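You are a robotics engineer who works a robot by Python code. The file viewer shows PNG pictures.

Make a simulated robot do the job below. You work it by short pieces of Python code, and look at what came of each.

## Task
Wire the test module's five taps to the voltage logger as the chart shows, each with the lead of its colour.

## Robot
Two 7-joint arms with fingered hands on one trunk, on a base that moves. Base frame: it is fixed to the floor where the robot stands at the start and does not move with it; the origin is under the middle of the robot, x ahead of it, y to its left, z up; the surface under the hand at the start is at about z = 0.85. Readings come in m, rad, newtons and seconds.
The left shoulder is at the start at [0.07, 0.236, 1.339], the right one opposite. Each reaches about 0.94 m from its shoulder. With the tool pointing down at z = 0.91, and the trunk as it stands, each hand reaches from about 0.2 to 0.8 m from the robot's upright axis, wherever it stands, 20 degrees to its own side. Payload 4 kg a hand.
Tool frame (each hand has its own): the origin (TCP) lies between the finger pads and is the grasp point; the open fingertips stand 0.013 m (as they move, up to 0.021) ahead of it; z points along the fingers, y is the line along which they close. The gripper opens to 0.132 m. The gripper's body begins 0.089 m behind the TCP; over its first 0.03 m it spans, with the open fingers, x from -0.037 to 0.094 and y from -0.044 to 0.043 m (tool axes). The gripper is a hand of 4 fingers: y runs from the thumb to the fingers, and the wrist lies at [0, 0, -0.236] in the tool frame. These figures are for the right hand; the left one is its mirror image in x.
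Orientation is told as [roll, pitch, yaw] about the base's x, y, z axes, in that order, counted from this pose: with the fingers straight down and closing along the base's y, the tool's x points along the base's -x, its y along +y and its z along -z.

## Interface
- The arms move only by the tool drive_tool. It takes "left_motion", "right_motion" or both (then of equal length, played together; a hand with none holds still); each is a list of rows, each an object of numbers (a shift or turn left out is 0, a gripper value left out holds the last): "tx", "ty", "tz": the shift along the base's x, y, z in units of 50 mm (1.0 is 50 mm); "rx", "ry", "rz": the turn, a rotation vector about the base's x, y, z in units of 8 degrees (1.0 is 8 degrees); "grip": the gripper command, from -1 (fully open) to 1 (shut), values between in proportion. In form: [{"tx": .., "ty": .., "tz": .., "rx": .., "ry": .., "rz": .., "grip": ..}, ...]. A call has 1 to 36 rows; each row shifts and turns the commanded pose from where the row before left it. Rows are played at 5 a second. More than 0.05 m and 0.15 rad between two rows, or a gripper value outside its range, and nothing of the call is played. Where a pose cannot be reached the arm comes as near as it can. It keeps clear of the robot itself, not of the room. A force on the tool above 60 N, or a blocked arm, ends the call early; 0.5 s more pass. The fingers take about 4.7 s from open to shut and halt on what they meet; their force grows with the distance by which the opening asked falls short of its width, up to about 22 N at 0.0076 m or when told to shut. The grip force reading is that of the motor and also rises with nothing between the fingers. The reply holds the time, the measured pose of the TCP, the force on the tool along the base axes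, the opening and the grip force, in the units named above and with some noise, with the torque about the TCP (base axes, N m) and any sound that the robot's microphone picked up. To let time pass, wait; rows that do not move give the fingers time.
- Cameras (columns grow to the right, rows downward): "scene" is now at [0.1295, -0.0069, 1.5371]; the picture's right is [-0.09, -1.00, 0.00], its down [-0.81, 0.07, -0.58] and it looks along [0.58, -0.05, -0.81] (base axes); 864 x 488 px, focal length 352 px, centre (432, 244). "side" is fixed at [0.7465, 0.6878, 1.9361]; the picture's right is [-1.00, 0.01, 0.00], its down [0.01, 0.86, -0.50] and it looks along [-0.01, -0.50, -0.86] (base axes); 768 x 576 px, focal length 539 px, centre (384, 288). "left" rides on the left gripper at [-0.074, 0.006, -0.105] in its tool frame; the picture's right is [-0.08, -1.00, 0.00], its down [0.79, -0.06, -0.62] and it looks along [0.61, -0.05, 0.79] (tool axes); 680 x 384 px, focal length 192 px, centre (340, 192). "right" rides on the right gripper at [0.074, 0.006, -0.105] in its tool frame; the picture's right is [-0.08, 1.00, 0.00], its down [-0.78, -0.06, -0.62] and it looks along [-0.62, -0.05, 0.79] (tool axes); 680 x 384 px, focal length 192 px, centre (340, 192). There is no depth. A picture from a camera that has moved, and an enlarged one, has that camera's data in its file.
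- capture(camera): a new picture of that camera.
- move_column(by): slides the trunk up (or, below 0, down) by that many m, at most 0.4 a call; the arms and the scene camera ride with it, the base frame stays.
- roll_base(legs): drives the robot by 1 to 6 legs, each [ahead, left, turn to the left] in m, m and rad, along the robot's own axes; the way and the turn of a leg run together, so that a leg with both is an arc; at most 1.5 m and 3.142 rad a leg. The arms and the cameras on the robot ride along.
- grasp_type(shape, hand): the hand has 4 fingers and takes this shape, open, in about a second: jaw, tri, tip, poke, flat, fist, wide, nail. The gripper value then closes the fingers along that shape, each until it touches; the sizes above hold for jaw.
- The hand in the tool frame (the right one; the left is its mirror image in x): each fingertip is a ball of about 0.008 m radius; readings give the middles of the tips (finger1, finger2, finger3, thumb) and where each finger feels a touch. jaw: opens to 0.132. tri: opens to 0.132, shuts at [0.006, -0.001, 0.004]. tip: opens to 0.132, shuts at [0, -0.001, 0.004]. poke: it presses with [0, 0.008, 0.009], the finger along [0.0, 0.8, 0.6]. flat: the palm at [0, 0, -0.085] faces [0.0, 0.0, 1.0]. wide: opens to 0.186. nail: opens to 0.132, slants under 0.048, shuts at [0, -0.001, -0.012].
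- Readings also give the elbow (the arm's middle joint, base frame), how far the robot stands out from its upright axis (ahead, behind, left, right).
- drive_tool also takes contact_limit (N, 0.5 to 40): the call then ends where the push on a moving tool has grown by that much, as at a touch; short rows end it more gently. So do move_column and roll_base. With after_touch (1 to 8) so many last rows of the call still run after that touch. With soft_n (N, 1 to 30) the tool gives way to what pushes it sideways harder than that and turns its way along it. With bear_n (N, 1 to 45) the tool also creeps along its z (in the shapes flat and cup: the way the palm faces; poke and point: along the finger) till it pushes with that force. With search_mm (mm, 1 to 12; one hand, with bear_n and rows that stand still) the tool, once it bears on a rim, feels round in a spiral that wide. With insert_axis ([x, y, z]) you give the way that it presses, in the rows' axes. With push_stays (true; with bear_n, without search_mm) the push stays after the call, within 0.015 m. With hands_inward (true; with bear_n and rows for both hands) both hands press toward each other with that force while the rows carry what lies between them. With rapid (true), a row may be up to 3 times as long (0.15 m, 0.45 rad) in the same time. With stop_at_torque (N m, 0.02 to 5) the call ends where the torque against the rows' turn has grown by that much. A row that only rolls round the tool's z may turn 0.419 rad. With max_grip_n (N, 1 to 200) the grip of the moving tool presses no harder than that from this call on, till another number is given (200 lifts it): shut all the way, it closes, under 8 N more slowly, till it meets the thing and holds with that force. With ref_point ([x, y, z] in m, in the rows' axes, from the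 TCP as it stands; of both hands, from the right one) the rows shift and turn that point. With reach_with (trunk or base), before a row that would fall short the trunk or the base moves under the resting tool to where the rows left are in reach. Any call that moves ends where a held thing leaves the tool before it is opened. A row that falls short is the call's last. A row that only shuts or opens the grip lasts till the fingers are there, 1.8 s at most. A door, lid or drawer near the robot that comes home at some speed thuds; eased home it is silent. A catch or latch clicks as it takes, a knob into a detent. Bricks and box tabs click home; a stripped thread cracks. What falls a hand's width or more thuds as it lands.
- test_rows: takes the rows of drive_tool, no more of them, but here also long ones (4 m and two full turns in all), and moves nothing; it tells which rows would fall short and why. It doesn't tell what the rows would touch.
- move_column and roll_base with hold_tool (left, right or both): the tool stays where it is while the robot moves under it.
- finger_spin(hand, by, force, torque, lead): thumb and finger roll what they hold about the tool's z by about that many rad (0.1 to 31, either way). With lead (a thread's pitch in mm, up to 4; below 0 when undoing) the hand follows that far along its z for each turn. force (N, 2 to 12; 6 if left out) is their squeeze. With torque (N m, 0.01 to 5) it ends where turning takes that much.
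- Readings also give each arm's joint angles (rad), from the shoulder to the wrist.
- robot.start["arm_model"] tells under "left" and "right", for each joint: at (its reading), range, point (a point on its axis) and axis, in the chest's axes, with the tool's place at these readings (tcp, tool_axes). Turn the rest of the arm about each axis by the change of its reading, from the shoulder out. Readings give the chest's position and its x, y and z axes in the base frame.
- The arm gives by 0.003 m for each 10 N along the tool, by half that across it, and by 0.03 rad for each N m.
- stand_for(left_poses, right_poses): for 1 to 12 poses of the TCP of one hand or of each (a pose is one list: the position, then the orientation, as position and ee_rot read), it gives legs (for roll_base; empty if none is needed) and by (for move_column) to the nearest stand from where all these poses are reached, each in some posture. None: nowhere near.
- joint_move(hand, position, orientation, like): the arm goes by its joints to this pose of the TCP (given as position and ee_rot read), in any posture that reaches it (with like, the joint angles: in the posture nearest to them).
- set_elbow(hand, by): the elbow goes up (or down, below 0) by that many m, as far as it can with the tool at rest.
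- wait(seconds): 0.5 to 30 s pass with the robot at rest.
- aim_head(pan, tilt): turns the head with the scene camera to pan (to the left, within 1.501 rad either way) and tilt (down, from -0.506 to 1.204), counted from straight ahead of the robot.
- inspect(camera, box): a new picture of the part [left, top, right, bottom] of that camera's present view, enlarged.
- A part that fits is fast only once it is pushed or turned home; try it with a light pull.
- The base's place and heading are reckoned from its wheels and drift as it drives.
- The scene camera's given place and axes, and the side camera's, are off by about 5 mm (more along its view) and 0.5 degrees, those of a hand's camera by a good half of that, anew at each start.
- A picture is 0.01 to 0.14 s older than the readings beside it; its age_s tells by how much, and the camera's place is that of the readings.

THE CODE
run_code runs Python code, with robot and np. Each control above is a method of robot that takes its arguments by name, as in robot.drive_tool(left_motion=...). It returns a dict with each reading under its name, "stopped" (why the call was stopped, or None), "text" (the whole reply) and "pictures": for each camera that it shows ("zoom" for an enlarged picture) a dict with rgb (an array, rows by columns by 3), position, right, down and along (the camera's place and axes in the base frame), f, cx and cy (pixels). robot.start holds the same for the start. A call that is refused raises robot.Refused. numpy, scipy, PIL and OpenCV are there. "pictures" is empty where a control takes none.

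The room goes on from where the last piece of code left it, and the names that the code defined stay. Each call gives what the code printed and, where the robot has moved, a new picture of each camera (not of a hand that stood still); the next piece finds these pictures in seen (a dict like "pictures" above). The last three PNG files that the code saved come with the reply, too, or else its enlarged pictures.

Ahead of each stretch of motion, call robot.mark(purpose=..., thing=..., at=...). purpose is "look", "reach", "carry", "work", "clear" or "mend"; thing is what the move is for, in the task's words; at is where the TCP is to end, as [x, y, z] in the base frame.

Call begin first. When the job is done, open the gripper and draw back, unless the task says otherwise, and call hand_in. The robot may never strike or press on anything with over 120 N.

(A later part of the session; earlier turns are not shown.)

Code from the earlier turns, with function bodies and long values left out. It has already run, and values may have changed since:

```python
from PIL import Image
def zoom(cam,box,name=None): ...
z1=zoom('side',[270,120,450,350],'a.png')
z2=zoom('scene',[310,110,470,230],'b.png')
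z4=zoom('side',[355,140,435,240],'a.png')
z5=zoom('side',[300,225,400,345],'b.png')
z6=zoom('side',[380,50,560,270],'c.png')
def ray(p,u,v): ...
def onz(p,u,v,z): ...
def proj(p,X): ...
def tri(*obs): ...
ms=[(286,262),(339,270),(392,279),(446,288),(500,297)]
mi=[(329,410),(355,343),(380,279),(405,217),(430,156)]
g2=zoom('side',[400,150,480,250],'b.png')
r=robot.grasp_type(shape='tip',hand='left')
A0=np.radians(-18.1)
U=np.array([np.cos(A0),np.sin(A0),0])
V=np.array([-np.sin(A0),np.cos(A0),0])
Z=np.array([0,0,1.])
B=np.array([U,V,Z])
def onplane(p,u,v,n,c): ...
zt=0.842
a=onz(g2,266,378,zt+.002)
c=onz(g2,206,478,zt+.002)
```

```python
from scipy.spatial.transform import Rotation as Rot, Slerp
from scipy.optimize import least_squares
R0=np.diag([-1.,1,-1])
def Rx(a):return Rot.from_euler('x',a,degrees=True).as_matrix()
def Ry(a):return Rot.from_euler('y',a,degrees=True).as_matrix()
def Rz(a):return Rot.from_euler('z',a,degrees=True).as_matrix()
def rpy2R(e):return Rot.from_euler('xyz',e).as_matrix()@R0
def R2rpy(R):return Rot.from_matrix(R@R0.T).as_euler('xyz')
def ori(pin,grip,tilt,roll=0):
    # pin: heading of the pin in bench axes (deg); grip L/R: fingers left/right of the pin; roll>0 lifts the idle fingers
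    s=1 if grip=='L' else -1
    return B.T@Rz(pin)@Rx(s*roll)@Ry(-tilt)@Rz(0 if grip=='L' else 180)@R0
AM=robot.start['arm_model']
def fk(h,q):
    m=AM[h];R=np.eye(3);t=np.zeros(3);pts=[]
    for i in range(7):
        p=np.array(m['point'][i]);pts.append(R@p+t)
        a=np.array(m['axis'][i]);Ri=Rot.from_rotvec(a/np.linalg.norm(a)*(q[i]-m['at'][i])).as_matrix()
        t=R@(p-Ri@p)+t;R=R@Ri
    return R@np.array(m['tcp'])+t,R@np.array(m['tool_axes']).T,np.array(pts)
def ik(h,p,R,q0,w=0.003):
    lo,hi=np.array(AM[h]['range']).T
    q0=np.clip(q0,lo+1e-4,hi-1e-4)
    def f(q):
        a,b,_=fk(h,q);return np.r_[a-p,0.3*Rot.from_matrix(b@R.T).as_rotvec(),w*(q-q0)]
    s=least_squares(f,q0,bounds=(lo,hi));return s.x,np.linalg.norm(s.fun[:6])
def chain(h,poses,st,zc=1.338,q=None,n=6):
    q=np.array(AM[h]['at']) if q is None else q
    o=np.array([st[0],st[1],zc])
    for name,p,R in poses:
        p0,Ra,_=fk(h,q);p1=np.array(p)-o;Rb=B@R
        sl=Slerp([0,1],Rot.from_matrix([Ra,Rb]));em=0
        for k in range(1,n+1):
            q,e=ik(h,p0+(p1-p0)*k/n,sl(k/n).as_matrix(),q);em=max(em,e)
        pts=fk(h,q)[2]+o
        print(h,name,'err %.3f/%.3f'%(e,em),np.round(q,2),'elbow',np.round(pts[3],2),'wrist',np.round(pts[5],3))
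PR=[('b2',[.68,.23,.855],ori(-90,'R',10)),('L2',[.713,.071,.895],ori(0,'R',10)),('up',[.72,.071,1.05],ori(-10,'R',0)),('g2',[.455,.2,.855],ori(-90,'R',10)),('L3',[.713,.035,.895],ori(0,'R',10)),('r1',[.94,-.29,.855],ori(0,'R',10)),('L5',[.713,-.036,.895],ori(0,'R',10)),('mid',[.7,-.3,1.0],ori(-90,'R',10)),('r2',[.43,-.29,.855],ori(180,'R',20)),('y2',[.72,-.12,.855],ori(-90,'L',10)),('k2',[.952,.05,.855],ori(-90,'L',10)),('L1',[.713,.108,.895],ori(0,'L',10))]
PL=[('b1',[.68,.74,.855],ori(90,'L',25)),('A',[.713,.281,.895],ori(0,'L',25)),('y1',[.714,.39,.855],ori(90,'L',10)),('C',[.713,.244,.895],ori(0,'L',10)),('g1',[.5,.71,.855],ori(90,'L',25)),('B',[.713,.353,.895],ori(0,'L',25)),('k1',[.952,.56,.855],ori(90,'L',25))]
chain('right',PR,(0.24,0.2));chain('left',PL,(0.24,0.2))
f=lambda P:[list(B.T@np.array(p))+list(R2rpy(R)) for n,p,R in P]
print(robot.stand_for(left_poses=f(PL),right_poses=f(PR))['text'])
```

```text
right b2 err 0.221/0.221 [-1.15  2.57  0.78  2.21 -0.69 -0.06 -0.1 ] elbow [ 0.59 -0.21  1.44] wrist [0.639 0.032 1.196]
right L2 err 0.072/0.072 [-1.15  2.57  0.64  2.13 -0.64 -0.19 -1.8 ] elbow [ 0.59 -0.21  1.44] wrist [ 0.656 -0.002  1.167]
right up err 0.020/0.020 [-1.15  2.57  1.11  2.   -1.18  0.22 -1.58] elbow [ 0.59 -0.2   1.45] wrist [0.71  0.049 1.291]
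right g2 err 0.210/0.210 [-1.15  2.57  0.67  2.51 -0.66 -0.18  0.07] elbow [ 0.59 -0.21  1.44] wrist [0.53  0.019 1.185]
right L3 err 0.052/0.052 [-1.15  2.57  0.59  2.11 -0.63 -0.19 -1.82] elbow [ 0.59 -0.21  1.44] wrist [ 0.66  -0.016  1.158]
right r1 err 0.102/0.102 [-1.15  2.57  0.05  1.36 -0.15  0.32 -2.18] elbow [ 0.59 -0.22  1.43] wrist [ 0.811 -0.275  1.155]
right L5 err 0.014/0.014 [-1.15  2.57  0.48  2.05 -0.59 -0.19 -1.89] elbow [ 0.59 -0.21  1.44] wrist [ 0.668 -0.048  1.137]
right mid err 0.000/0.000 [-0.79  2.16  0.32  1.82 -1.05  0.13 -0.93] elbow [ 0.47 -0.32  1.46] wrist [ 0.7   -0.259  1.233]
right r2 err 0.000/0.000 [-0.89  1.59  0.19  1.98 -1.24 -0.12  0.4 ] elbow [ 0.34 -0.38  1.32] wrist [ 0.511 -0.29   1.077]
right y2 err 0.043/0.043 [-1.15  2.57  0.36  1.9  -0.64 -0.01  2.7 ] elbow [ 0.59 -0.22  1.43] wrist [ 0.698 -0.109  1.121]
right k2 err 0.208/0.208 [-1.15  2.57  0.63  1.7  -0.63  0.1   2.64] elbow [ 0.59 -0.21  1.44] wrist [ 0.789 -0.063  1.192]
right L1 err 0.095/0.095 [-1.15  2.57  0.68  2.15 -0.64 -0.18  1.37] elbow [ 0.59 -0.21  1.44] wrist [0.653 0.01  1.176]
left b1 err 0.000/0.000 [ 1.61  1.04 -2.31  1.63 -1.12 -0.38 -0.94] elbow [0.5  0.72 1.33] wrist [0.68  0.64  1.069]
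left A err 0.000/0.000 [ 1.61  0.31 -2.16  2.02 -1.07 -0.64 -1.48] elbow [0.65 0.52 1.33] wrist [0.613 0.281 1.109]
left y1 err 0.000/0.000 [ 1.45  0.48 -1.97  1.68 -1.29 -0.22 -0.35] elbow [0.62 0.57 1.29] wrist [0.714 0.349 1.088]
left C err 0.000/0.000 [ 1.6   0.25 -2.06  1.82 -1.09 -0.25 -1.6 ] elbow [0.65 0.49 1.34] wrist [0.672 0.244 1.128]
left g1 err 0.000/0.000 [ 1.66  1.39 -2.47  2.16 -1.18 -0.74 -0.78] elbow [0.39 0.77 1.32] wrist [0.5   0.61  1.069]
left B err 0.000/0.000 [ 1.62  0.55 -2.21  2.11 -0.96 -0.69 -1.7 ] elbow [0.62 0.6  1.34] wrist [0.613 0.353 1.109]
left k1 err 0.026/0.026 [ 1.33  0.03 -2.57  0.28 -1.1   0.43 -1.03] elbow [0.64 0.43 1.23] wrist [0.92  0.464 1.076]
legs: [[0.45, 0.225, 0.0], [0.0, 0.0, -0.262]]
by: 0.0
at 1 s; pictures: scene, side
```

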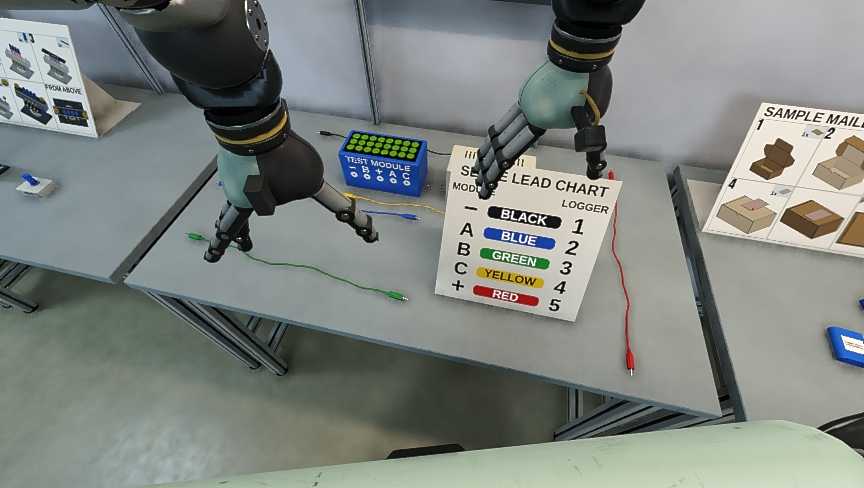

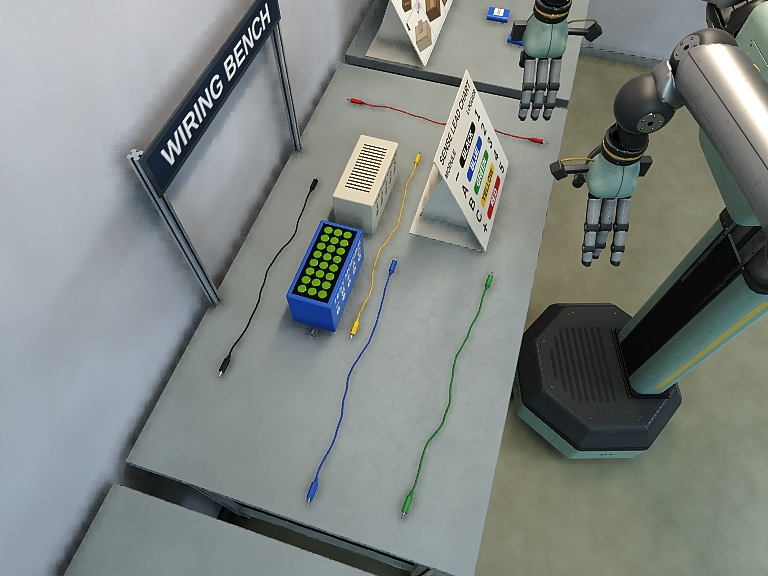

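```python
qg=np.array([2.2,0.5,-1.8,2.1,-1.3,0.5,0.])
chain('right',PR,(0.31,0.22),q=qg);chain('left',PL,(0.31,0.22))
q1,e=ik('right',np.array([.37,-0.03,1.20-1.338]),B@ori(-90,'R',10),qg);print(q1,e)
qa=np.array(AM['right']['at'])
for s in np.linspace(0,1,9):
    p,R,pts=fk('right',qa+(q1-qa)*s);print(round(s,2),p+[0,0,1.338],R[:,2],pts[3]+[0,0,1.338])
```

```text
right b2 err 0.000/0.000 [ 1.58 -0.13 -2.17  1.71 -1.15 -0.03  0.25] elbow [0.72 0.05 1.32] wrist [0.68  0.271 1.088]
right L2 err 0.000/0.000 [ 1.91  0.29 -2.54  2.19 -0.68 -0.34 -1.49] elbow [ 0.7  -0.1   1.43] wrist [0.672 0.071 1.128]
right up err 0.000/0.000 [ 2.3   0.43 -2.39  2.24 -0.83  0.26 -1.34] elbow [ 0.63 -0.14  1.54] wrist [0.72  0.071 1.286]
right g2 err 0.000/0.000 [ 1.47 -0.4  -2.22  2.18 -1.21 -0.27  0.98] elbow [0.68 0.14 1.29] wrist [0.455 0.241 1.088]
right L3 err 0.000/0.000 [ 1.91  0.44 -2.57  2.22 -0.69 -0.36 -1.61] elbow [ 0.69 -0.15  1.42] wrist [0.672 0.035 1.128]
right r1 err 0.000/0.000 [ 1.62  0.73 -2.57  0.99 -0.54  0.41 -2.59] elbow [ 0.65 -0.23  1.33] wrist [ 0.899 -0.29   1.088]
right L5 err 0.000/0.000 [ 1.86  0.8  -2.5   2.22 -0.8  -0.39 -1.92] elbow [ 0.63 -0.25  1.39] wrist [ 0.672 -0.036  1.128]
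right mid err 0.000/0.000 [ 2.34  1.4  -2.54  1.96 -1.42 -0.12 -1.07] elbow [ 0.45 -0.35  1.37] wrist [ 0.7   -0.259  1.233]
right r2 err 0.000/0.011 [ 1.7   1.82 -2.37  2.04 -1.33 -0.25  0.23] elbow [ 0.31 -0.36  1.31] wrist [ 0.511 -0.29   1.077]
right y2 err 0.000/0.000 [ 1.57  0.9  -2.19  1.95 -1.14 -0.31  2.59] elbow [ 0.61 -0.27  1.32] wrist [ 0.72  -0.079  1.088]
right k2 err 0.000/0.000 [ 1.46  0.06 -2.17  0.77 -1.18  0.21  2.36] elbow [ 0.72 -0.01  1.28] wrist [0.952 0.091 1.088]
right L1 err 0.000/0.000 [ 1.73  0.36 -2.27  2.14 -0.95 -0.36  1.67] elbow [ 0.71 -0.11  1.37] wrist [0.672 0.108 1.128]
left b1 err 0.000/0.000 [ 1.66  1.15 -2.38  1.88 -1.15 -0.51 -0.82] elbow [0.54 0.76 1.33] wrist [0.68  0.64  1.069]
left A err 0.000/0.000 [ 1.55  0.18 -2.14  2.15 -1.28 -0.72 -1.14] elbow [0.72 0.49 1.32] wrist [0.613 0.281 1.109]
left y1 err 0.000/0.000 [ 1.43  0.48 -1.99  1.91 -1.33 -0.3  -0.13] elbow [0.69 0.59 1.28] wrist [0.714 0.349 1.088]
left C err 0.000/0.000 [ 1.56  0.19 -2.02  1.98 -1.19 -0.35 -1.38] elbow [0.72 0.49 1.32] wrist [0.672 0.244 1.128]
left g1 err 0.000/0.000 [ 1.62  1.5  -2.55  2.31 -1.17 -0.9  -0.74] elbow [0.42 0.8  1.31] wrist [0.5   0.61  1.069]
left B err 0.000/0.000 [ 1.56  0.44 -2.2   2.27 -1.16 -0.82 -1.36] elbow [0.7  0.58 1.32] wrist [0.613 0.353 1.109]
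left k1 err 0.000/0.000 [ 1.39  0.23 -2.09  0.69 -1.3  -0.07 -1.01] elbow [0.71 0.51 1.26] wrist [0.952 0.46  1.069]
[ 2.2727  0.1675 -1.7295  2.0239 -1.4153  0.6533  0.2202] 1.9173496646633325e-05
0.0 [ 0.4443 -0.1767  1.2329] [ 0.0052  0.0001 -1.    ] [ 0.2544 -0.4054  1.5776]
0.12 [ 0.452  -0.3063  1.281 ] [ 0.1523  0.1182 -0.9813] [ 0.1483 -0.4919  1.56  ]
0.25 [ 0.4336 -0.3685  1.2747] [ 0.2511  0.3326 -0.909 ] [ 0.0801 -0.5532  1.4814]
0.38 [ 0.4338 -0.3458  1.2439] [ 0.2622  0.5806 -0.7708] [ 0.08   -0.5814  1.3797]
0.5 [ 0.4458 -0.2537  1.232 ] [ 0.1357  0.7658 -0.6286] [ 0.147  -0.5728  1.3042]
0.62 [ 0.435  -0.1336  1.2441] [-0.0918  0.7966 -0.5975] [ 0.2481 -0.529   1.2918]
0.75 [ 0.3926 -0.0353  1.2479] [-0.2718  0.626  -0.731 ] [ 0.3355 -0.4562  1.3496]
0.88 [0.356  0.0029 1.2225] [-0.2462  0.2744 -0.9296] [ 0.3691 -0.3639  1.4531]
1.0 [ 0.37 -0.03  1.2 ] [-0.     -0.1736 -0.9848] [ 0.3339 -0.2627  1.5599]
at 1 s; pictures: none, as the robot has not moved
```

```python
d=(B.T@np.array([0.29,0.26,0]))[:2];th=A0
al=(Rz(-np.degrees(th)/2)[:2,:2]@d)/np.sinc(th/2/np.pi)
print(al)
robot.mark(purpose='reach',thing='blue lead',at=[0.716,0.0,0.86])
robot.grasp_type(shape='tip',hand='right')
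r=robot.roll_base(legs=[[float(al[0]),float(al[1]),float(th)]])
print(r['text'])
```

```text
[0.3287 0.212 ]
time_s: 5.0
left_position: [0.7683, 0.1521, 1.2062]
left_ee_rot: [0.0, 0.003, -0.314]
left_contact_force: [-0.4, 0.1, -0.1]
left_torque: [0.02, -0.03, 0.0]
left_gripper_width: 0.1318
left_finger_force: 0.0
left_shape: tip
left_fingertips: [[-0.0228, 0.1023, -0.0103], [-0.0006, 0.0741, 0.0054], [0.0229, 0.1024, -0.0112], [0.0, -0.076, 0.0041]]
left_joint angles: [2.21, 0.588, -1.669, 2.206, -1.459, 0.579, -1.517]
left_elbow: [0.7808, 0.4425, 1.5166]
right_position: [0.7342, -0.1484, 1.231]
right_ee_rot: [0.0, 0.002, -0.311]
right_contact_force: [-0.4, 0.7, 0.8]
right_torque: [0.0, 0.0, 0.02]
right_gripper_width: 0.1319
right_finger_force: 0.0
right_shape: tip
right_fingertips: [[0.0226, 0.1035, -0.0116], [-0.0008, 0.0739, 0.0059], [-0.0234, 0.1022, -0.0129], [-0.0005, -0.0757, 0.0042]]
right_joint angles: [-0.614, 2.555, 1.002, 2.04, -1.246, 0.691, 1.34]
right_elbow: [0.4787, -0.3063, 1.5774]
trunk travel left (down, up): [-0.818, 0.122]
robot x, y, heading: [0.3585, 0.1584, -0.31]
stands out: [0.503, 0.288, 0.469, 0.484]
chest position: [0.3627, 0.1583, 1.3402]
chest axes: [[0.9512, -0.3084, -0.0035], [0.3084, 0.9513, -0.0001], [0.0033, -0.001, 1.0]]
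head pan, tilt: [-0.091, 0.946]
at 5 s; pictures: scene, right, left, side
```

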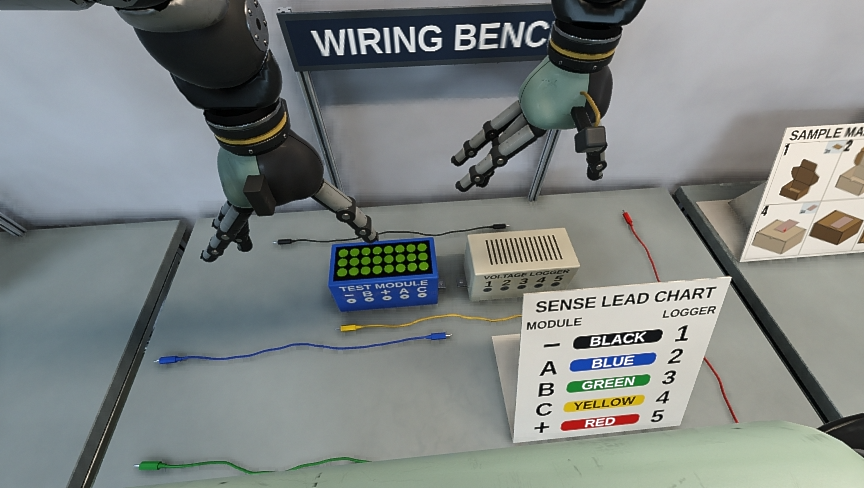

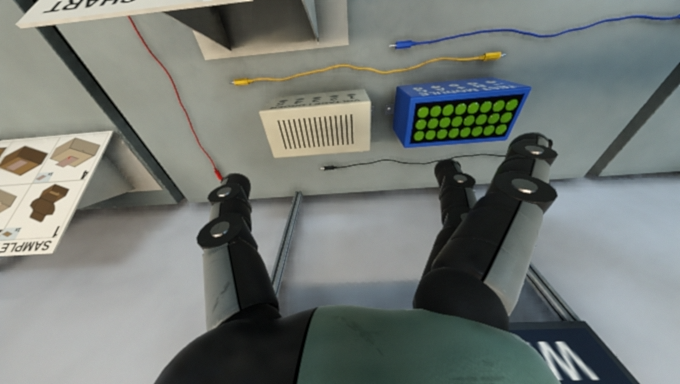

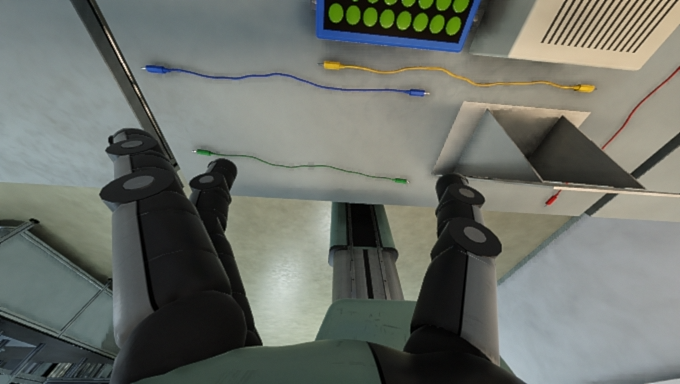

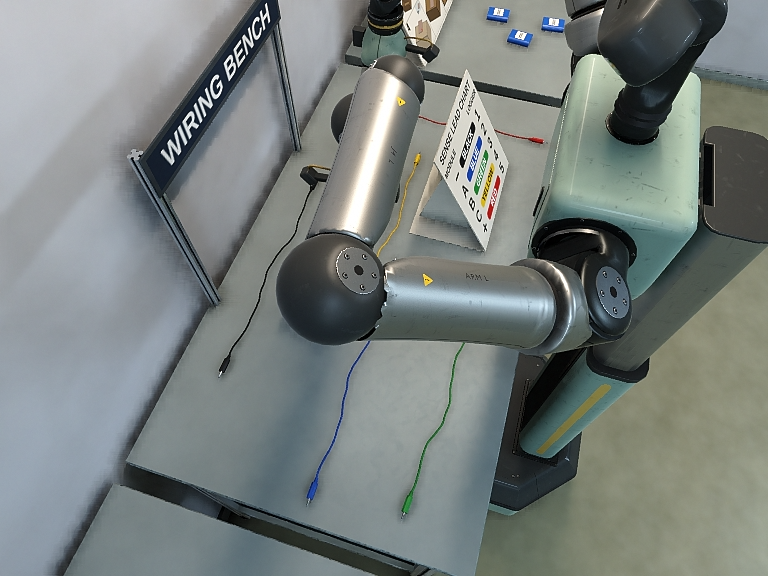

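```python
R1=r;S1=dict(seen)
sm=zoom('scene',[320,232,450,315],'a.png')
sl_=zoom('scene',[458,224,588,304],'b.png')
rm=zoom('right',[385,70,545,160],'c.png')
rl=zoom('right',[245,80,385,165])
lm=zoom('left',[305,0,485,100])
ll=zoom('left',[500,0,680,100])
print({a:b for a,b in sm.items() if a!='rgb'});print({a:b for a,b in sl_.items() if a!='rgb'});print({a:b for a,b in rm.items() if a!='rgb'});print({a:b for a,b in rl.items() if a!='rgb'})
rr=robot.capture(camera='left');print(rr.keys(),rr['text'])
```

```text
{'position': array([0.4799, 0.1127, 1.5371]), 'right': array([-0.3929, -0.9196,  0.0004]), 'down': array([-0.7476,  0.3191, -0.5824]), 'along': array([ 0.5355, -0.2291, -0.8129]), 'f': 2069.1, 'cx': 708.3, 'cy': 70.6, 'age_s': 0.031}
{'position': array([0.4799, 0.1127, 1.5371]), 'right': array([-0.3929, -0.9196,  0.0004]), 'down': array([-0.7476,  0.3191, -0.5824]), 'along': array([ 0.5355, -0.2291, -0.8129]), 'f': 2146.7, 'cx': -123.1, 'cy': 122.0, 'age_s': 0.031}
{'position': array([ 0.6663, -0.1206,  1.3361]), 'right': array([0.3818, 0.9242, 0.0002]), 'down': array([ 0.7295, -0.3015,  0.6139]), 'along': array([ 0.5675, -0.2344, -0.7893]), 'f': 814.7, 'cx': -191.2, 'cy': 519.2, 'age_s': 0.025}
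{'position': array([ 0.6663, -0.1206,  1.3361]), 'right': array([0.3818, 0.9242, 0.0002]), 'down': array([ 0.7295, -0.3015,  0.6139]), 'along': array([ 0.5675, -0.2344, -0.7893]), 'f': 866.0, 'cx': 452.9, 'cy': 506.0, 'age_s': 0.025}
dict_keys(['stopped', 'text', 'taken', 'pictures']) taken
at 5 s; pictures: a.png, b.png, c.png
```

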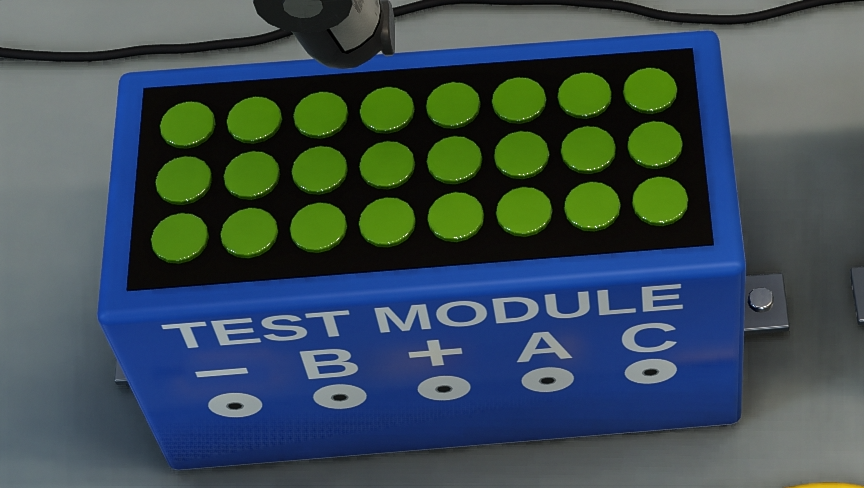

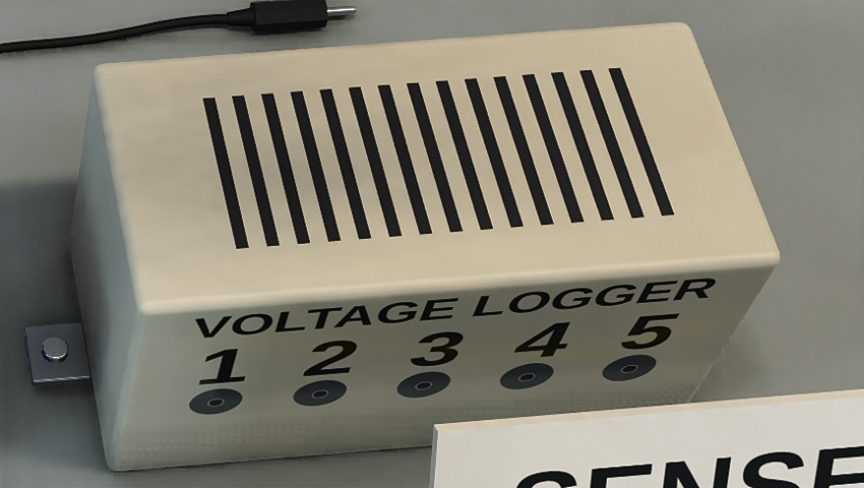

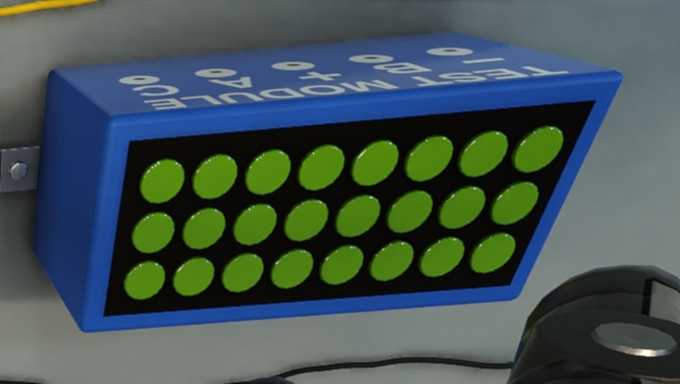

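```python
import cv2
from scipy import ndimage as ndi
def blobs(mask,amin=30):
    lab,n=ndi.label(mask);out=[]
    H,W=mask.shape
    for i,s in enumerate(ndi.find_objects(lab)):
        if s[0].start==0 or s[1].start==0 or s[0].stop==H or s[1].stop==W: continue
        m=ndi.binary_fill_holes(lab[s]==i+1)
        if m.sum()<amin: continue
        yy,xx=np.nonzero(m)
        hull=cv2.convexHull(np.c_[xx,yy].astype(np.int32));M=cv2.moments(hull)
        if M['m00']<1: continue
        out.append((M['m10']/M['m00']+s[1].start+.5,M['m01']/M['m00']+s[0].start+.5,m.sum(),m.sum()/M['m00']))
    return np.array(out).reshape(-1,4)
def cellblobs(p):
    a=cv2.GaussianBlur(p['rgb'].astype(np.float32),(0,0),.7)
    m=(a[...,1]-a[...,2]>22)&(a[...,1]>a[...,0]+8)&(a[...,2]<0.55*a[...,1])
    b=blobs(m,60);return b[b[:,3]>.93]
def ventblobs(p):
    a=p['rgb'].astype(np.float32).mean(2);b=blobs(a<115,60);return b[b[:,3]>.85]
def ring(p,u,v,white):
    a=cv2.GaussianBlur(p['rgb'].astype(np.float32),(0,0),.6)[...,0]
    u,v=int(u),int(v);R=45
    x0,y0=max(u-R,0),max(v-R,0);w=a[y0:v+R,x0:u+R]
    loc=a[v-9:v+10,u-9:u+10];bg=np.median(a[max(v-18,0):v+19,max(u-18,0):u+19])
    loc2=a[max(v-22,0):v+23,max(u-22,0):u+23]
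    if white: m=w>(np.percentile(loc,90)+np.percentile(loc2,25))/2
    else: m=w<(np.percentile(loc,25)+np.percentile(loc2,65))/2
    b=blobs(m,30)
    if len(b)==0: return None
    d=np.hypot(b[:,0]+x0-u,b[:,1]+y0-v);i=d.argmin()
    return (b[i,0]+x0,b[i,1]+y0) if d[i]<3 else None
LM={}
# initial landmark guesses from the head camera
cb=cellblobs(sm);P=np.array([B@onz(sm,u,v,.957) for u,v in cb[:,:2]]);print(len(P))
o=np.argsort(P[:,0])
for i in range(3):
    row=o[8*i:8*i+8];row=row[np.argsort(-P[row,1])]
    for j,k in enumerate(row): LM['c%d%d'%(i,j)]=B.T@P[k]
vb=ventblobs(sl_);vb=vb[(vb[:,1]<200)&(vb[:,1]>100)&(vb[:,2]>1000)];vb=vb[np.argsort(vb[:,0])];print(len(vb))
for j,(u,v) in enumerate(vb[:,:2]): LM['v%d'%j]=onz(sl_,u,v,.956)
TN=['-','B','+','A','C'];LN=list('12345')
VIEWS=[]  # (camera, stand, pic, {name:(u,v,sigma)})
def rings(p,names,pts,white):
    o={}
    for n,q in zip(names,pts):
        c=ring(p,*q,white);o[n]=(*c,.5) if c else (q[0]+.3,q[1]+.3,1.2)
    return o
def auto(p,kinds='cv',tol=30):
    o={}
    for k in kinds:
        b=cellblobs(p) if k=='c' else ventblobs(p)
        names=[n for n in LM if n[0]==k and len(n)>1 and n[1].isdigit()]
        pr=np.array([proj(p,LM[n]) for n in names])
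        if len(b)<3: continue
        sp=np.median(np.sort(np.linalg.norm(pr[:,None]-pr[None],axis=2),1)[:,1])
        best=None
        for q in b[:,:2]:
            for w in pr:
                t=q-w
                if np.linalg.norm(t)>tol: continue
                D=np.linalg.norm(pr[:,None]+t-b[None,:,:2],axis=2);sc=np.maximum(0,1-D.min(1)/(.25*sp)).sum()
                if best is None or sc>best[0]: best=(sc,D,t)
        if best is None or best[0]<2: continue
        for i,n in enumerate(names):
            j=best[1][i].argmin()
            if best[1][i,j]<.2*sp: o[n]=(b[j,0],b[j,1],.8)
    return o
Image.fromarray(rl['rgb']).save('a.png');Image.fromarray(lm['rgb']).save('b.png');Image.fromarray(ll['rgb']).save('c.png')
for n,p,k in [('sm',sm,'c'),('sl',sl_,'v'),('rm',rm,'c'),('rl',rl,'v'),('lm',lm,'c'),('ll',ll,'v'),('z2',z2,'c'),('z5',z5,'c'),('z4',z4,'v')]:
    o=auto(p,k,60 if n[0]=='z' else 22);print(n,len(o),np.mean([np.array(v[:2])-proj(p,LM[a]) for a,v in o.items()],0) if o else None)
print(rings(sm,TN,[(235,405),(340,397),(444,388),(547,380),(651,372)],True))
print(rings(sl_,LN,[(215,402),(319,393),(423,385),(526,376),(629,368)],False))
print(np.diff([B@LM['c0%d'%j] for j in range(8)],axis=0).mean(0),np.diff([B@LM['v%d'%j] for j in range(15)],axis=0).mean(0))
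```

```text
24
15
sm 24 [0.0759 0.0548]
sl 15 [0.0936 0.001 ]
rm 24 [6.0996 5.6094]
rl 15 [-5.4074  7.5384]
lm 8 [  8.3246 -10.1693]
ll 0 None
z2 0 None
z5 24 [ 1.067  -5.0771]
z4 14 [  9.6922 -26.5013]
{'-': (np.float64(235.12422723475356), np.float64(404.9950710108605), 0.5), 'B': (np.float64(339.9221338634858), np.float64(396.5225314777999), 0.5), '+': (np.float64(444.0512161699212), np.float64(388.02517985611513), 0.5), 'A': (np.float64(547.7965224766751), np.float64(379.5854961832061), 0.5), 'C': (np.float64(650.8143004115226), np.float64(371.2702331961591), 0.5)}
{'1': (np.float64(215.98258196721312), np.float64(401.5088797814208), 0.5), '2': (np.float64(320.00343997248024), np.float64(392.9735122119023), 0.5), '3': (np.float64(423.75774278215226), np.float64(384.5258967629046), 0.5), '4': (np.float64(526.9209157127991), np.float64(376.05792577176555), 0.5), '5': (np.float64(629.3048865619546), np.float64(367.89075043630015), 0.5)}
[ 0.0001 -0.0224  0.    ] [ 0.     -0.0099  0.    ]
at 5 s; pictures: a.png, b.png, c.png
```

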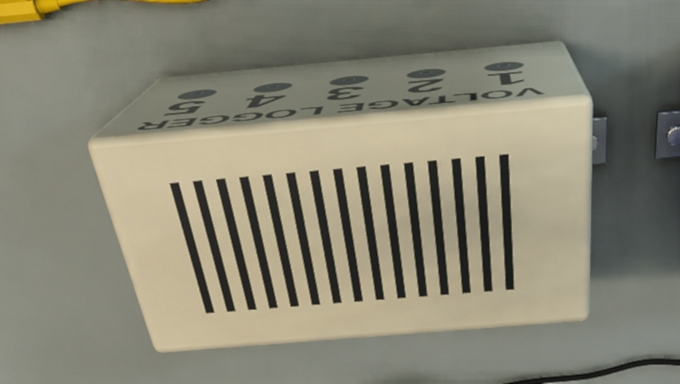

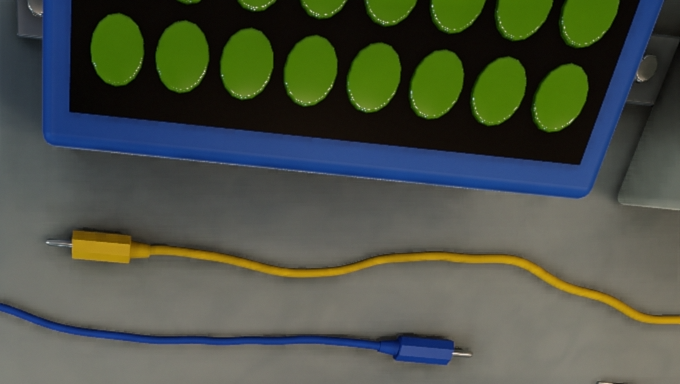

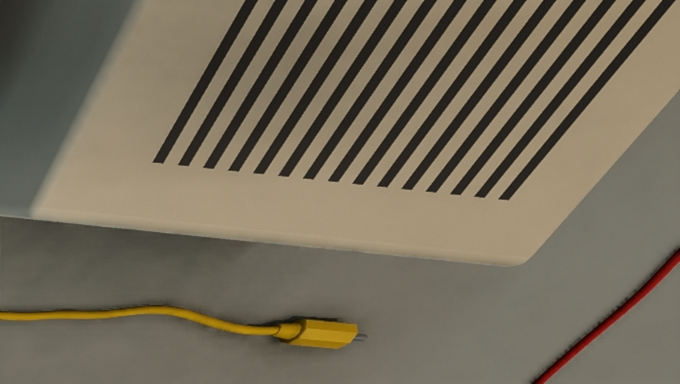

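```python
def pblobs(p,mask,amin,z=.957):
    lab,n=ndi.label(mask);out=[];H,W=mask.shape
    for i,s in enumerate(ndi.find_objects(lab)):
        if s[0].start==0 or s[1].start==0 or s[0].stop==H or s[1].stop==W: continue
        m=ndi.binary_fill_holes(lab[s]==i+1)
        if m.sum()<amin: continue
        yy,xx=np.nonzero(m)
        hull=cv2.convexHull(np.c_[xx,yy].astype(np.int32));a=cv2.contourArea(hull)
        if a<1: continue
        Q=np.array([onz(p,x+s[1].start+.5,y+s[0].start+.5,z)[:2] for x,y in hull[:,0]]);c0=Q.mean(0)
        M=cv2.moments(((Q-c0)*1000).astype(np.float32))
        if M['m00']==0: continue
        c=c0+np.array([M['m10'],M['m01']])/M['m00']/1000
        out.append((*proj(p,[*c,z]),M['m00'],m.sum()/a))
    return np.array(out).reshape(-1,4)
def ortho(p):
    M=np.array([p['right'],p['down'],p['along']]).T;u_,s_,vt=np.linalg.svd(M);M=u_@vt
    q=dict(p);q['right'],q['down'],q['along']=M.T;q['position']=np.array(p['position']);return q
def cellblobs(p):
    a=cv2.GaussianBlur(p['rgb'].astype(np.float32),(0,0),.7)
    m=(a[...,1]-a[...,2]>22)&(a[...,1]>a[...,0]+8)&(a[...,2]<0.55*a[...,1])
    b=pblobs(ortho(p),m,60);b=b[b[:,3]>.93]
    return b[abs(b[:,2]/np.median(b[:,2])-1)<.12] if len(b) else b
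def ventblobs(p):
    a=p['rgb'].astype(np.float32).mean(2);b=pblobs(ortho(p),a<95,60);b=b[(b[:,3]>.85)&(b[:,2]>120)&(b[:,2]<330)]
    return b[abs(b[:,2]/np.median(b[:,2])-1)<.12] if len(b) else b
def man(s=1.5,**k): return {n:(u+.3,v+.3,s) for n,(u,v) in k.items()}
VIEWS=[
 ('scene',1,sm,{**auto(sm,'c'),**rings(sm,TN,[(235,405),(340,397),(444,388),(547,380),(651,372)],True),**man(pFL=(127,290),pFR=(714,245),pBL=(143,87),pBR=(693,48),bolt1=(761,297))}),
 ('scene',1,sl_,{**auto(sl_,'v',10),**rings(sl_,LN,[(215,402),(319,393),(423,385),(526,376),(629,368)],False),**man(e0=(242,248),e14=(668,215),K2=(356,10))}),
 ('right',1,rm,{**auto(rm,'c',22),**man(**dict(zip(TN,[(450,51),(371,59),(293,66),(215,73),(139,80)]))),**man(pFL=(595,100),pFR=(129,141),pBL=(512,285),pBR=(104,316),bolt1=(17,171))}),
 ('right',1,rl,{**auto(rl,'v',15),**man(**dict(zip(LN,[(504,66),(427,73),(350,80),(273,87),(196,94)]))),**man(e0=(504,155),e14=(174,183))}),
 ('left',1,lm,{**auto(lm,'c',22),**man(pFL=(69,111),pFR=(580,164),Y1=(46,243),B2=(471.5,354))}),
 ('left',1,ll,man(e0=(158,162),e14=(504,199),Y2=(368,337.5))),
 ('side',1,z5,{**auto(z5,'c',20),**man(**dict(zip(TN,mi))),**man(pFL=(277,376),pFR=(420,32),pBL=(103,328),Y1=(386,555),B2=(606,153))}),
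 ('side',1,z4,{**man(**dict(zip(LN,[(283,420),(309,356),(334,294),(358,233),(381,174)]))),**man(e0=(237,299),e14=(339,57),Y2=(529,68))}),
 ('side',1,z1,man(1,K2=(278,141))),
 ('scene',0,z2,{**man(**dict(zip(TN,ms))),**man(pFL=(239,166),pFR=(534,211),pBL=(283,88),pBR=(567,129),bolt1=(587,302),B2=(557,443))}),
]
CAMS=['scene','right','left','side'];CAL={c:np.zeros(6) for c in CAMS};ODO=np.zeros(3)
def cor(p,cam,cal=None,odo=None,jit=None):
    x=CAL[cam] if cal is None else cal
    if jit is not None: x=x+jit
    q=ortho(p);M=np.array([q['right'],q['down'],q['along']]).T
    pos=q['position']+M@x[:3];M=M@Rot.from_rotvec(x[3:]).as_matrix()
    if odo is not None:
        Q=Rz(np.degrees(odo[2]));c=np.array([.36,.16,0]);pos=Q@(pos-c)+c+[odo[0],odo[1],0];M=Q@M
    q['position']=pos;q['right'],q['down'],q['along']=M.T;return q
def projN(p,X):
    q=np.array(X)-p['position'];w=q@p['along']
    return np.c_[p['cx']+p['f']*(q@p['right'])/w,p['cy']+p['f']*(q@p['down'])/w]
KNOWN=[]  # (cam,pic,X,u,v,sigma px)
PRIOR=[]  # (name,axis vector,value,sigma)
def BA(verbose=True):
    global ODO
    cnt={}
    for c,s,p,o in VIEWS:
        for n in o: cnt.setdefault(n,[]).append((cor(p,c),*o[n][:2]))
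    names=[n for n in cnt if len(cnt[n])>1]
    X0=np.array([LM[n] if n in LM else tri(*cnt[n])[0] for n in names]);ix={n:i for i,n in enumerate(names)}
    keys=sorted({(c,tuple(np.round(p['position'],4))) for c,s,p,o in VIEWS if c!='side'});kx={k:i for i,k in enumerate(keys)}
    sig=np.r_[[.004,.004,.008,.007,.007,.007],[.0025,.0025,.004,.004,.004,.004]*2,[.008,.008,.012,.009,.009,.009],[.006,.006,.006]]
    sj=np.tile([.0003]*3+[.001]*3,len(keys));n0=27+len(sj)
    pre=[(c,s,p,[ix[n] for n in o if n in ix],np.array([o[n] for n in o if n in ix])) for c,s,p,o in VIEWS]
    pre=[a for a in pre if len(a[3])]
    def parts(x):
        y=x[:27]*sig;J=(x[27:n0]*sj).reshape(-1,6);X=X0+x[n0:].reshape(-1,3)*.001;out=[]
        for c,s,p,ii,ob in pre:
            k=CAMS.index(c);j=J[kx[(c,tuple(np.round(p['position'],4)))]] if c!='side' else None
            q=cor(p,c,y[6*k:6*k+6],y[24:27] if s==0 else None,j)
            out.append(((projN(q,X[ii])-ob[:,:2])/ob[:,2:]).ravel())
        ex=[x[:n0]]
        for c,p,Xk,u,v,sg in KNOWN:
            k=CAMS.index(c);ex.append((proj(cor(p,c,y[6*k:6*k+6]),Xk)-[u,v])/sg)
        for n,a,val,sg in PRIOR: ex.append([(X[ix[n]]@a-val)/sg])
        for g in ([n for n in names if n[0]=='c'],[n for n in names if n[0] in 've'],TN+LN):
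            zz=X[[ix[n] for n in g],2];ex.append((zz-zz.mean())/.0002)
        return out,np.concatenate(ex),y,X
    f=lambda x:(lambda o:np.concatenate(o[0]+[o[1]]))(parts(x))
    s=least_squares(f,np.zeros(n0+3*len(names)),loss='soft_l1',f_scale=2.5,max_nfev=12)
    out,ex,y,X=parts(s.x);C=np.sqrt(np.diag(np.linalg.pinv(s.jac.T@s.jac)))
    for k,c in enumerate(CAMS): CAL[c]=y[6*k:6*k+6]
    ODO=y[24:27]
    for n in names: LM[n]=X[ix[n]]
    if verbose:
        print('rms',[(a[0],round(float(np.sqrt((o**2).mean())),2)) for a,o in zip(pre,out)])
        for k,c in enumerate(CAMS): print(c,CAL[c],'+-',(C[:27]*sig)[6*k:6*k+6])
        print('odo',ODO)
        for n in names:
            if n[0] not in 'cv': print(n,B@LM[n],np.round(C[n0+3*ix[n]:n0+3*ix[n]+3],1))
import time;t=time.time();BA();print(time.time()-t)
```

```text
rms [('scene', 0.19), ('scene', 0.21), ('right', 0.31), ('right', 0.3), ('left', 0.24), ('left', 0.39), ('side', 0.21), ('side', 0.3), ('side', 1.01), ('scene', 0.5)]
scene [ 0.0028 -0.0005 -0.0041  0.0002 -0.0035  0.0008] +- [0.0023 0.0027 0.0036 0.003  0.0031 0.0025]
right [ 0.0009 -0.0054  0.0039 -0.0006 -0.0018  0.0039] +- [0.002  0.0026 0.0029 0.003  0.0024 0.0025]
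left [ 0.     -0.006   0.0109 -0.0003  0.001  -0.001 ] +- [0.002  0.0029 0.0029 0.0035 0.0026 0.0027]
side [-0.003   0.0035  0.0068  0.0018  0.0016 -0.0029] +- [0.0041 0.0039 0.0073 0.0027 0.0032 0.0029]
odo [0.0023 0.     0.0006]
- [0.7552 0.3909 0.8909] [3.  2.1 4.6]
B [0.7554 0.3547 0.8909] [2.9 2.  4.6]
+ [0.7555 0.3187 0.8908] [2.9 2.  4.6]
A [0.7556 0.2825 0.8908] [2.8 1.9 4.6]
C [0.7556 0.2465 0.8908] [2.8 2.  4.6]
pFL [0.7657 0.4137 0.9562] [3.  2.1 4.3]
pFR [0.766  0.2233 0.9564] [2.8 2.  4.2]
pBL [0.8453 0.4142 0.957 ] [3.3 2.1 4.3]
pBR [0.8476 0.2239 0.954 ] [3.2 2.1 4.6]
bolt1 [0.8077 0.2017 0.8435] [3.2 2.2 5.4]
1 [0.756  0.1104 0.8909] [2.8 2.4 4.6]
2 [0.7561 0.0745 0.8909] [2.8 2.6 4.6]
3 [0.7561 0.0385 0.8909] [2.8 2.8 4.6]
4 [0.7563 0.0025 0.8909] [2.8 3.  4.6]
5 [ 0.7563 -0.0334  0.8909] [2.8 3.2 4.6]
e0 [0.7764 0.1063 0.9557] [2.7 2.4 4.3]
e14 [ 0.7763 -0.0331  0.9567] [2.8 3.2 4.3]
K2 [0.9517 0.0117 0.8495] [3.7 3.9 5.7]
Y1 [0.7154 0.4324 0.8464] [2.9 2.4 5.3]
B2 [0.6824 0.1912 0.8461] [2.7 2.2 5. ]
Y2 [ 0.719  -0.1516  0.8525] [3.2 5.8 6.7]
2.8346705436706543
at 5 s; pictures: none, as the robot has not moved
```

```python
def pose(r,h): return np.array(r[h+'_position']),rpy2R(r[h+'_ee_rot'])
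def circ(p,C,rad,n=48):
    d=C-p['position'];L=np.linalg.norm(d);d=d/L;a=np.cross(d,[.3,.5,.8]);a/=np.linalg.norm(a);b=np.cross(d,a)
    t=np.linspace(0,2*np.pi,n);rr=rad*np.sqrt(1-(rad/L)**2)
    return projN(p,C-d*rad**2/L+rr*(np.outer(np.cos(t),a)+np.outer(np.sin(t),b)))
def dots(im,P,col=(255,0,255)):
    for u,v in P:
        if 0<=u<im.shape[1] and 0<=v<im.shape[0]: im[int(v),int(u)]=col
def zat(cam,X,w=None,base=None):
    p=base or robot.capture(camera=cam)['pictures'][cam]
    H,W=p['rgb'].shape[:2];u,v=proj(cor(p,cam),X);w=w or W/6.8;h=w*H/W
    u=np.clip(u,w/2,W-w/2);v=np.clip(v,h/2,H-h/2)
    return zoom(cam,[int(round(a)) for a in (u-w/2,v-h/2,u+w/2,v+h/2)])
FT={}
for h,fn in (('left','a.png'),('right','b.png')):
    T,R=pose(R1,h);ims=[]
    for i in (0,1,3):
        C=T+R@np.array(R1[h+'_fingertips'][i]);p=zat(h,C,90);FT[h,i]=(p,C)
        im=(255*(p['rgb']/255.)**.6).astype(np.uint8);dots(im,circ(ortho(p),C,.008,120));dots(im,circ(cor(p,h),C,.008,120),(0,255,255));ims.append(im[:,150:530])
    Image.fromarray(np.hstack(ims)).save(fn)
```

```text
at 5 s; pictures: a.png, b.png
```

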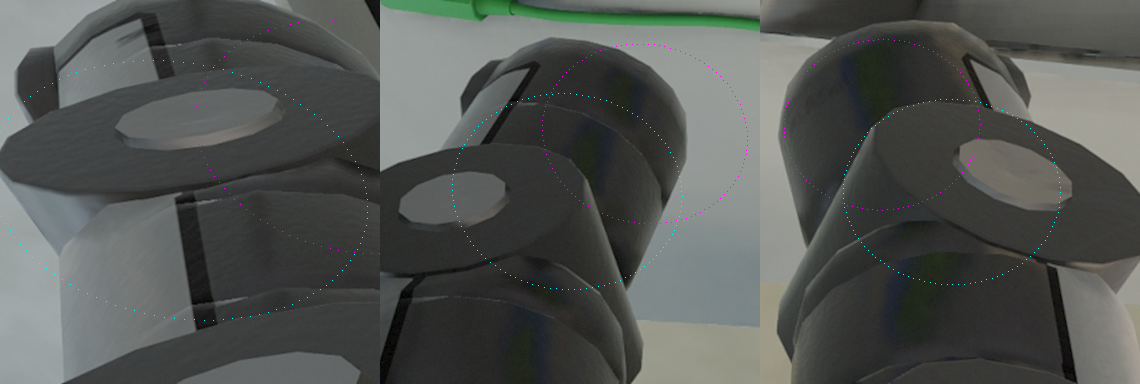

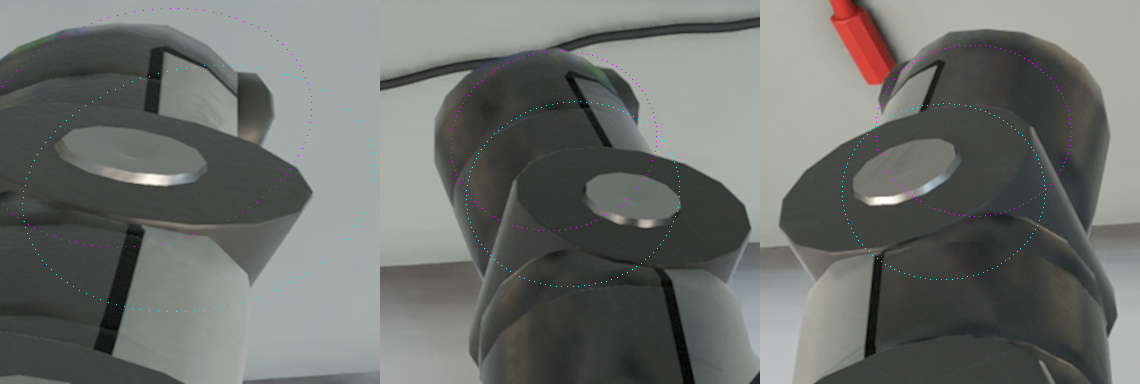

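```python
SIL=[]
for (h,i,off),pts in {('left',1,230):[(560,38),(620,52),(665,80),(686,115),(520,48)],('left',3,610):[(900,20),(840,35),(800,75),(780,130),(970,30)],
   ('right',1,230):[(540,48),(480,62),(445,92),(434,135),(590,60)],('right',3,610):[(990,30),(1050,42),(1090,72),(1109,125),(930,45)]}.items():
    p,C=FT[h,i]
    for u,v in pts: SIL.append((h,p,C,u-off,v))
def BA(verbose=True,nfev=40):
    global ODO
    cnt={}
    for c,s,p,o in VIEWS:
        for n in o: cnt.setdefault(n,[]).append((cor(p,c),*o[n][:2]))
    names=[n for n in cnt if len(cnt[n])>1]
    X0=np.array([LM[n] if n in LM else tri(*cnt[n])[0] for n in names]);ix={n:i for i,n in enumerate(names)}
    keys=sorted({(c,tuple(np.round(p['position'],4))) for c,s,p,o in VIEWS if c!='side'});kx={k:i for i,k in enumerate(keys)}
    sig=np.r_[[.004,.004,.01,.007,.007,.007],[.0025,.0025,.005,.004,.004,.004]*2,[.008,.008,.015,.009,.009,.009],[.006,.006,.006]]
    sj=np.tile([.0003]*3+[.001]*3,len(keys));n0=27+len(sj)
    pre=[(c,s,p,[ix[n] for n in o if n in ix],np.array([o[n] for n in o if n in ix])) for c,s,p,o in VIEWS]
    pre=[a for a in pre if len(a[3])]
    def parts(x):
        y=x[:27]*sig;J=(x[27:n0]*sj).reshape(-1,6);X=X0+x[n0:].reshape(-1,3)*.001;out=[]
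        for c,s,p,ii,ob in pre:
            k=CAMS.index(c);j=J[kx[(c,tuple(np.round(p['position'],4)))]] if c!='side' else None
            q=cor(p,c,y[6*k:6*k+6],y[24:27] if s==0 else None,j)
            out.append(((projN(q,X[ii])-ob[:,:2])/ob[:,2:]).ravel())
        ex=[x[:n0]];cc={}
        for g in ([n for n in names if n[0]=='c'],[n for n in names if n[0] in 've'],TN+LN):
            zz=X[[ix[n] for n in g],2];ex.append((zz-zz.mean())/.0002)
        for n,a,val,sg in PRIOR: ex.append([(X[ix[n]]@a-val)/sg])
        dd=[]
        for c,p,C,u,v in SIL:
            k=CAMS.index(c)
            if id(p) not in cc: cc[id(p)]=cor(p,c,y[6*k:6*k+6])
            o,d=ray(cc[id(p)],u,v);w=C-o;dd.append(np.linalg.norm(w-d*(w@d)))
        ex.append((np.array(dd)-.0084)/.0008)
        return out,np.concatenate(ex),y,X,dd
    f=lambda x:(lambda o:np.concatenate(o[0]+[o[1]]))(parts(x))
    s=least_squares(f,np.zeros(n0+3*len(names)),method='lm',max_nfev=nfev*400)
    out,ex,y,X,dd=parts(s.x);C=np.sqrt(np.diag(np.linalg.pinv(s.jac.T@s.jac)))
    for k,c in enumerate(CAMS): CAL[c]=y[6*k:6*k+6]
    ODO=y[24:27]
    for n in names: LM[n]=X[ix[n]]
    if verbose:
        print('cost',s.cost,'rms',[(a[0],round(float(np.sqrt((o**2).mean())),2)) for a,o in zip(pre,out)]);print(np.array(dd))
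        for k,c in enumerate(CAMS): print(c,CAL[c],'+-',(C[:27]*sig)[6*k:6*k+6])
        print('odo',ODO)
        for n in names:
            if n[0] not in 'cv': print(n,B@LM[n],np.round(C[n0+3*ix[n]:n0+3*ix[n]+3],1))
t=time.time(); BA(); print(time.time()-t)
```

```text
cost 21.002191437519315 rms [('scene', 0.16), ('scene', 0.15), ('right', 0.2), ('right', 0.26), ('left', 0.2), ('left', 0.19), ('side', 0.18), ('side', 0.21), ('side', 0.32), ('scene', 0.36)]
[0.0076 0.0074 0.0079 0.0082 0.0077 0.0093 0.009  0.0084 0.0087 0.0103 0.0078 0.0081 0.0084 0.0082 0.0078 0.0089 0.0087 0.0088 0.0089 0.0097]
scene [ 0.0019 -0.0042 -0.0104  0.0031  0.0009 -0.0005] +- [0.0018 0.0019 0.0012 0.0028 0.0027 0.002 ]
right [-0.0002  0.001  -0.0042 -0.0007 -0.0033  0.0012] +- [0.0005 0.0005 0.0007 0.0027 0.002  0.0019]
left [0.0018 0.0002 0.006  0.0024 0.0048 0.0011] +- [0.0005 0.0005 0.0007 0.0031 0.0021 0.0021]
side [-0.0017 -0.001   0.0055  0.0048  0.0012 -0.0032] +- [0.0034 0.003  0.0036 0.0025 0.003  0.0025]
odo [ 0.0025 -0.0001  0.0027]
- [0.7547 0.3875 0.9021] [1.  0.7 1.6]
B [0.7549 0.3516 0.9021] [0.9 0.7 1.6]
+ [0.755  0.3157 0.902 ] [0.9 0.6 1.6]
A [0.7552 0.2798 0.902 ] [0.9 0.6 1.6]
C [0.7552 0.2439 0.902 ] [0.9 0.6 1.6]
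pFL [0.765  0.4105 0.9671] [0.9 0.8 1.5]
pFR [0.7655 0.2211 0.9673] [0.8 0.6 1.5]
pBL [0.8442 0.411  0.9679] [1.1 0.8 1.6]
pBR [0.8446 0.2212 0.9682] [1.4 0.7 2. ]
bolt1 [0.805  0.1989 0.8594] [1.4 0.8 2.5]
1 [0.7557 0.1083 0.9021] [0.9 0.8 1.7]
2 [0.7558 0.0725 0.9021] [0.9 0.9 1.7]
3 [0.7559 0.0366 0.9021] [0.9 1.  1.7]
4 [0.7561 0.0006 0.9021] [0.9 1.1 1.7]
5 [ 0.7562 -0.0353  0.902 ] [1.  1.2 1.7]
e0 [0.7759 0.1045 0.9669] [0.8 0.8 1.5]
e14 [ 0.7764 -0.0353  0.9669] [0.9 1.2 1.6]
K2 [0.953  0.0081 0.8583] [1.8 2.1 3.1]
Y1 [0.7154 0.4282 0.8558] [1.1 1.1 2.5]
B2 [0.6827 0.1888 0.8577] [1.  0.9 2.1]
Y2 [ 0.7198 -0.1571  0.8602] [1.6 4.4 4.7]
2.8462071418762207
at 5 s; pictures: none, as the robot has not moved
```

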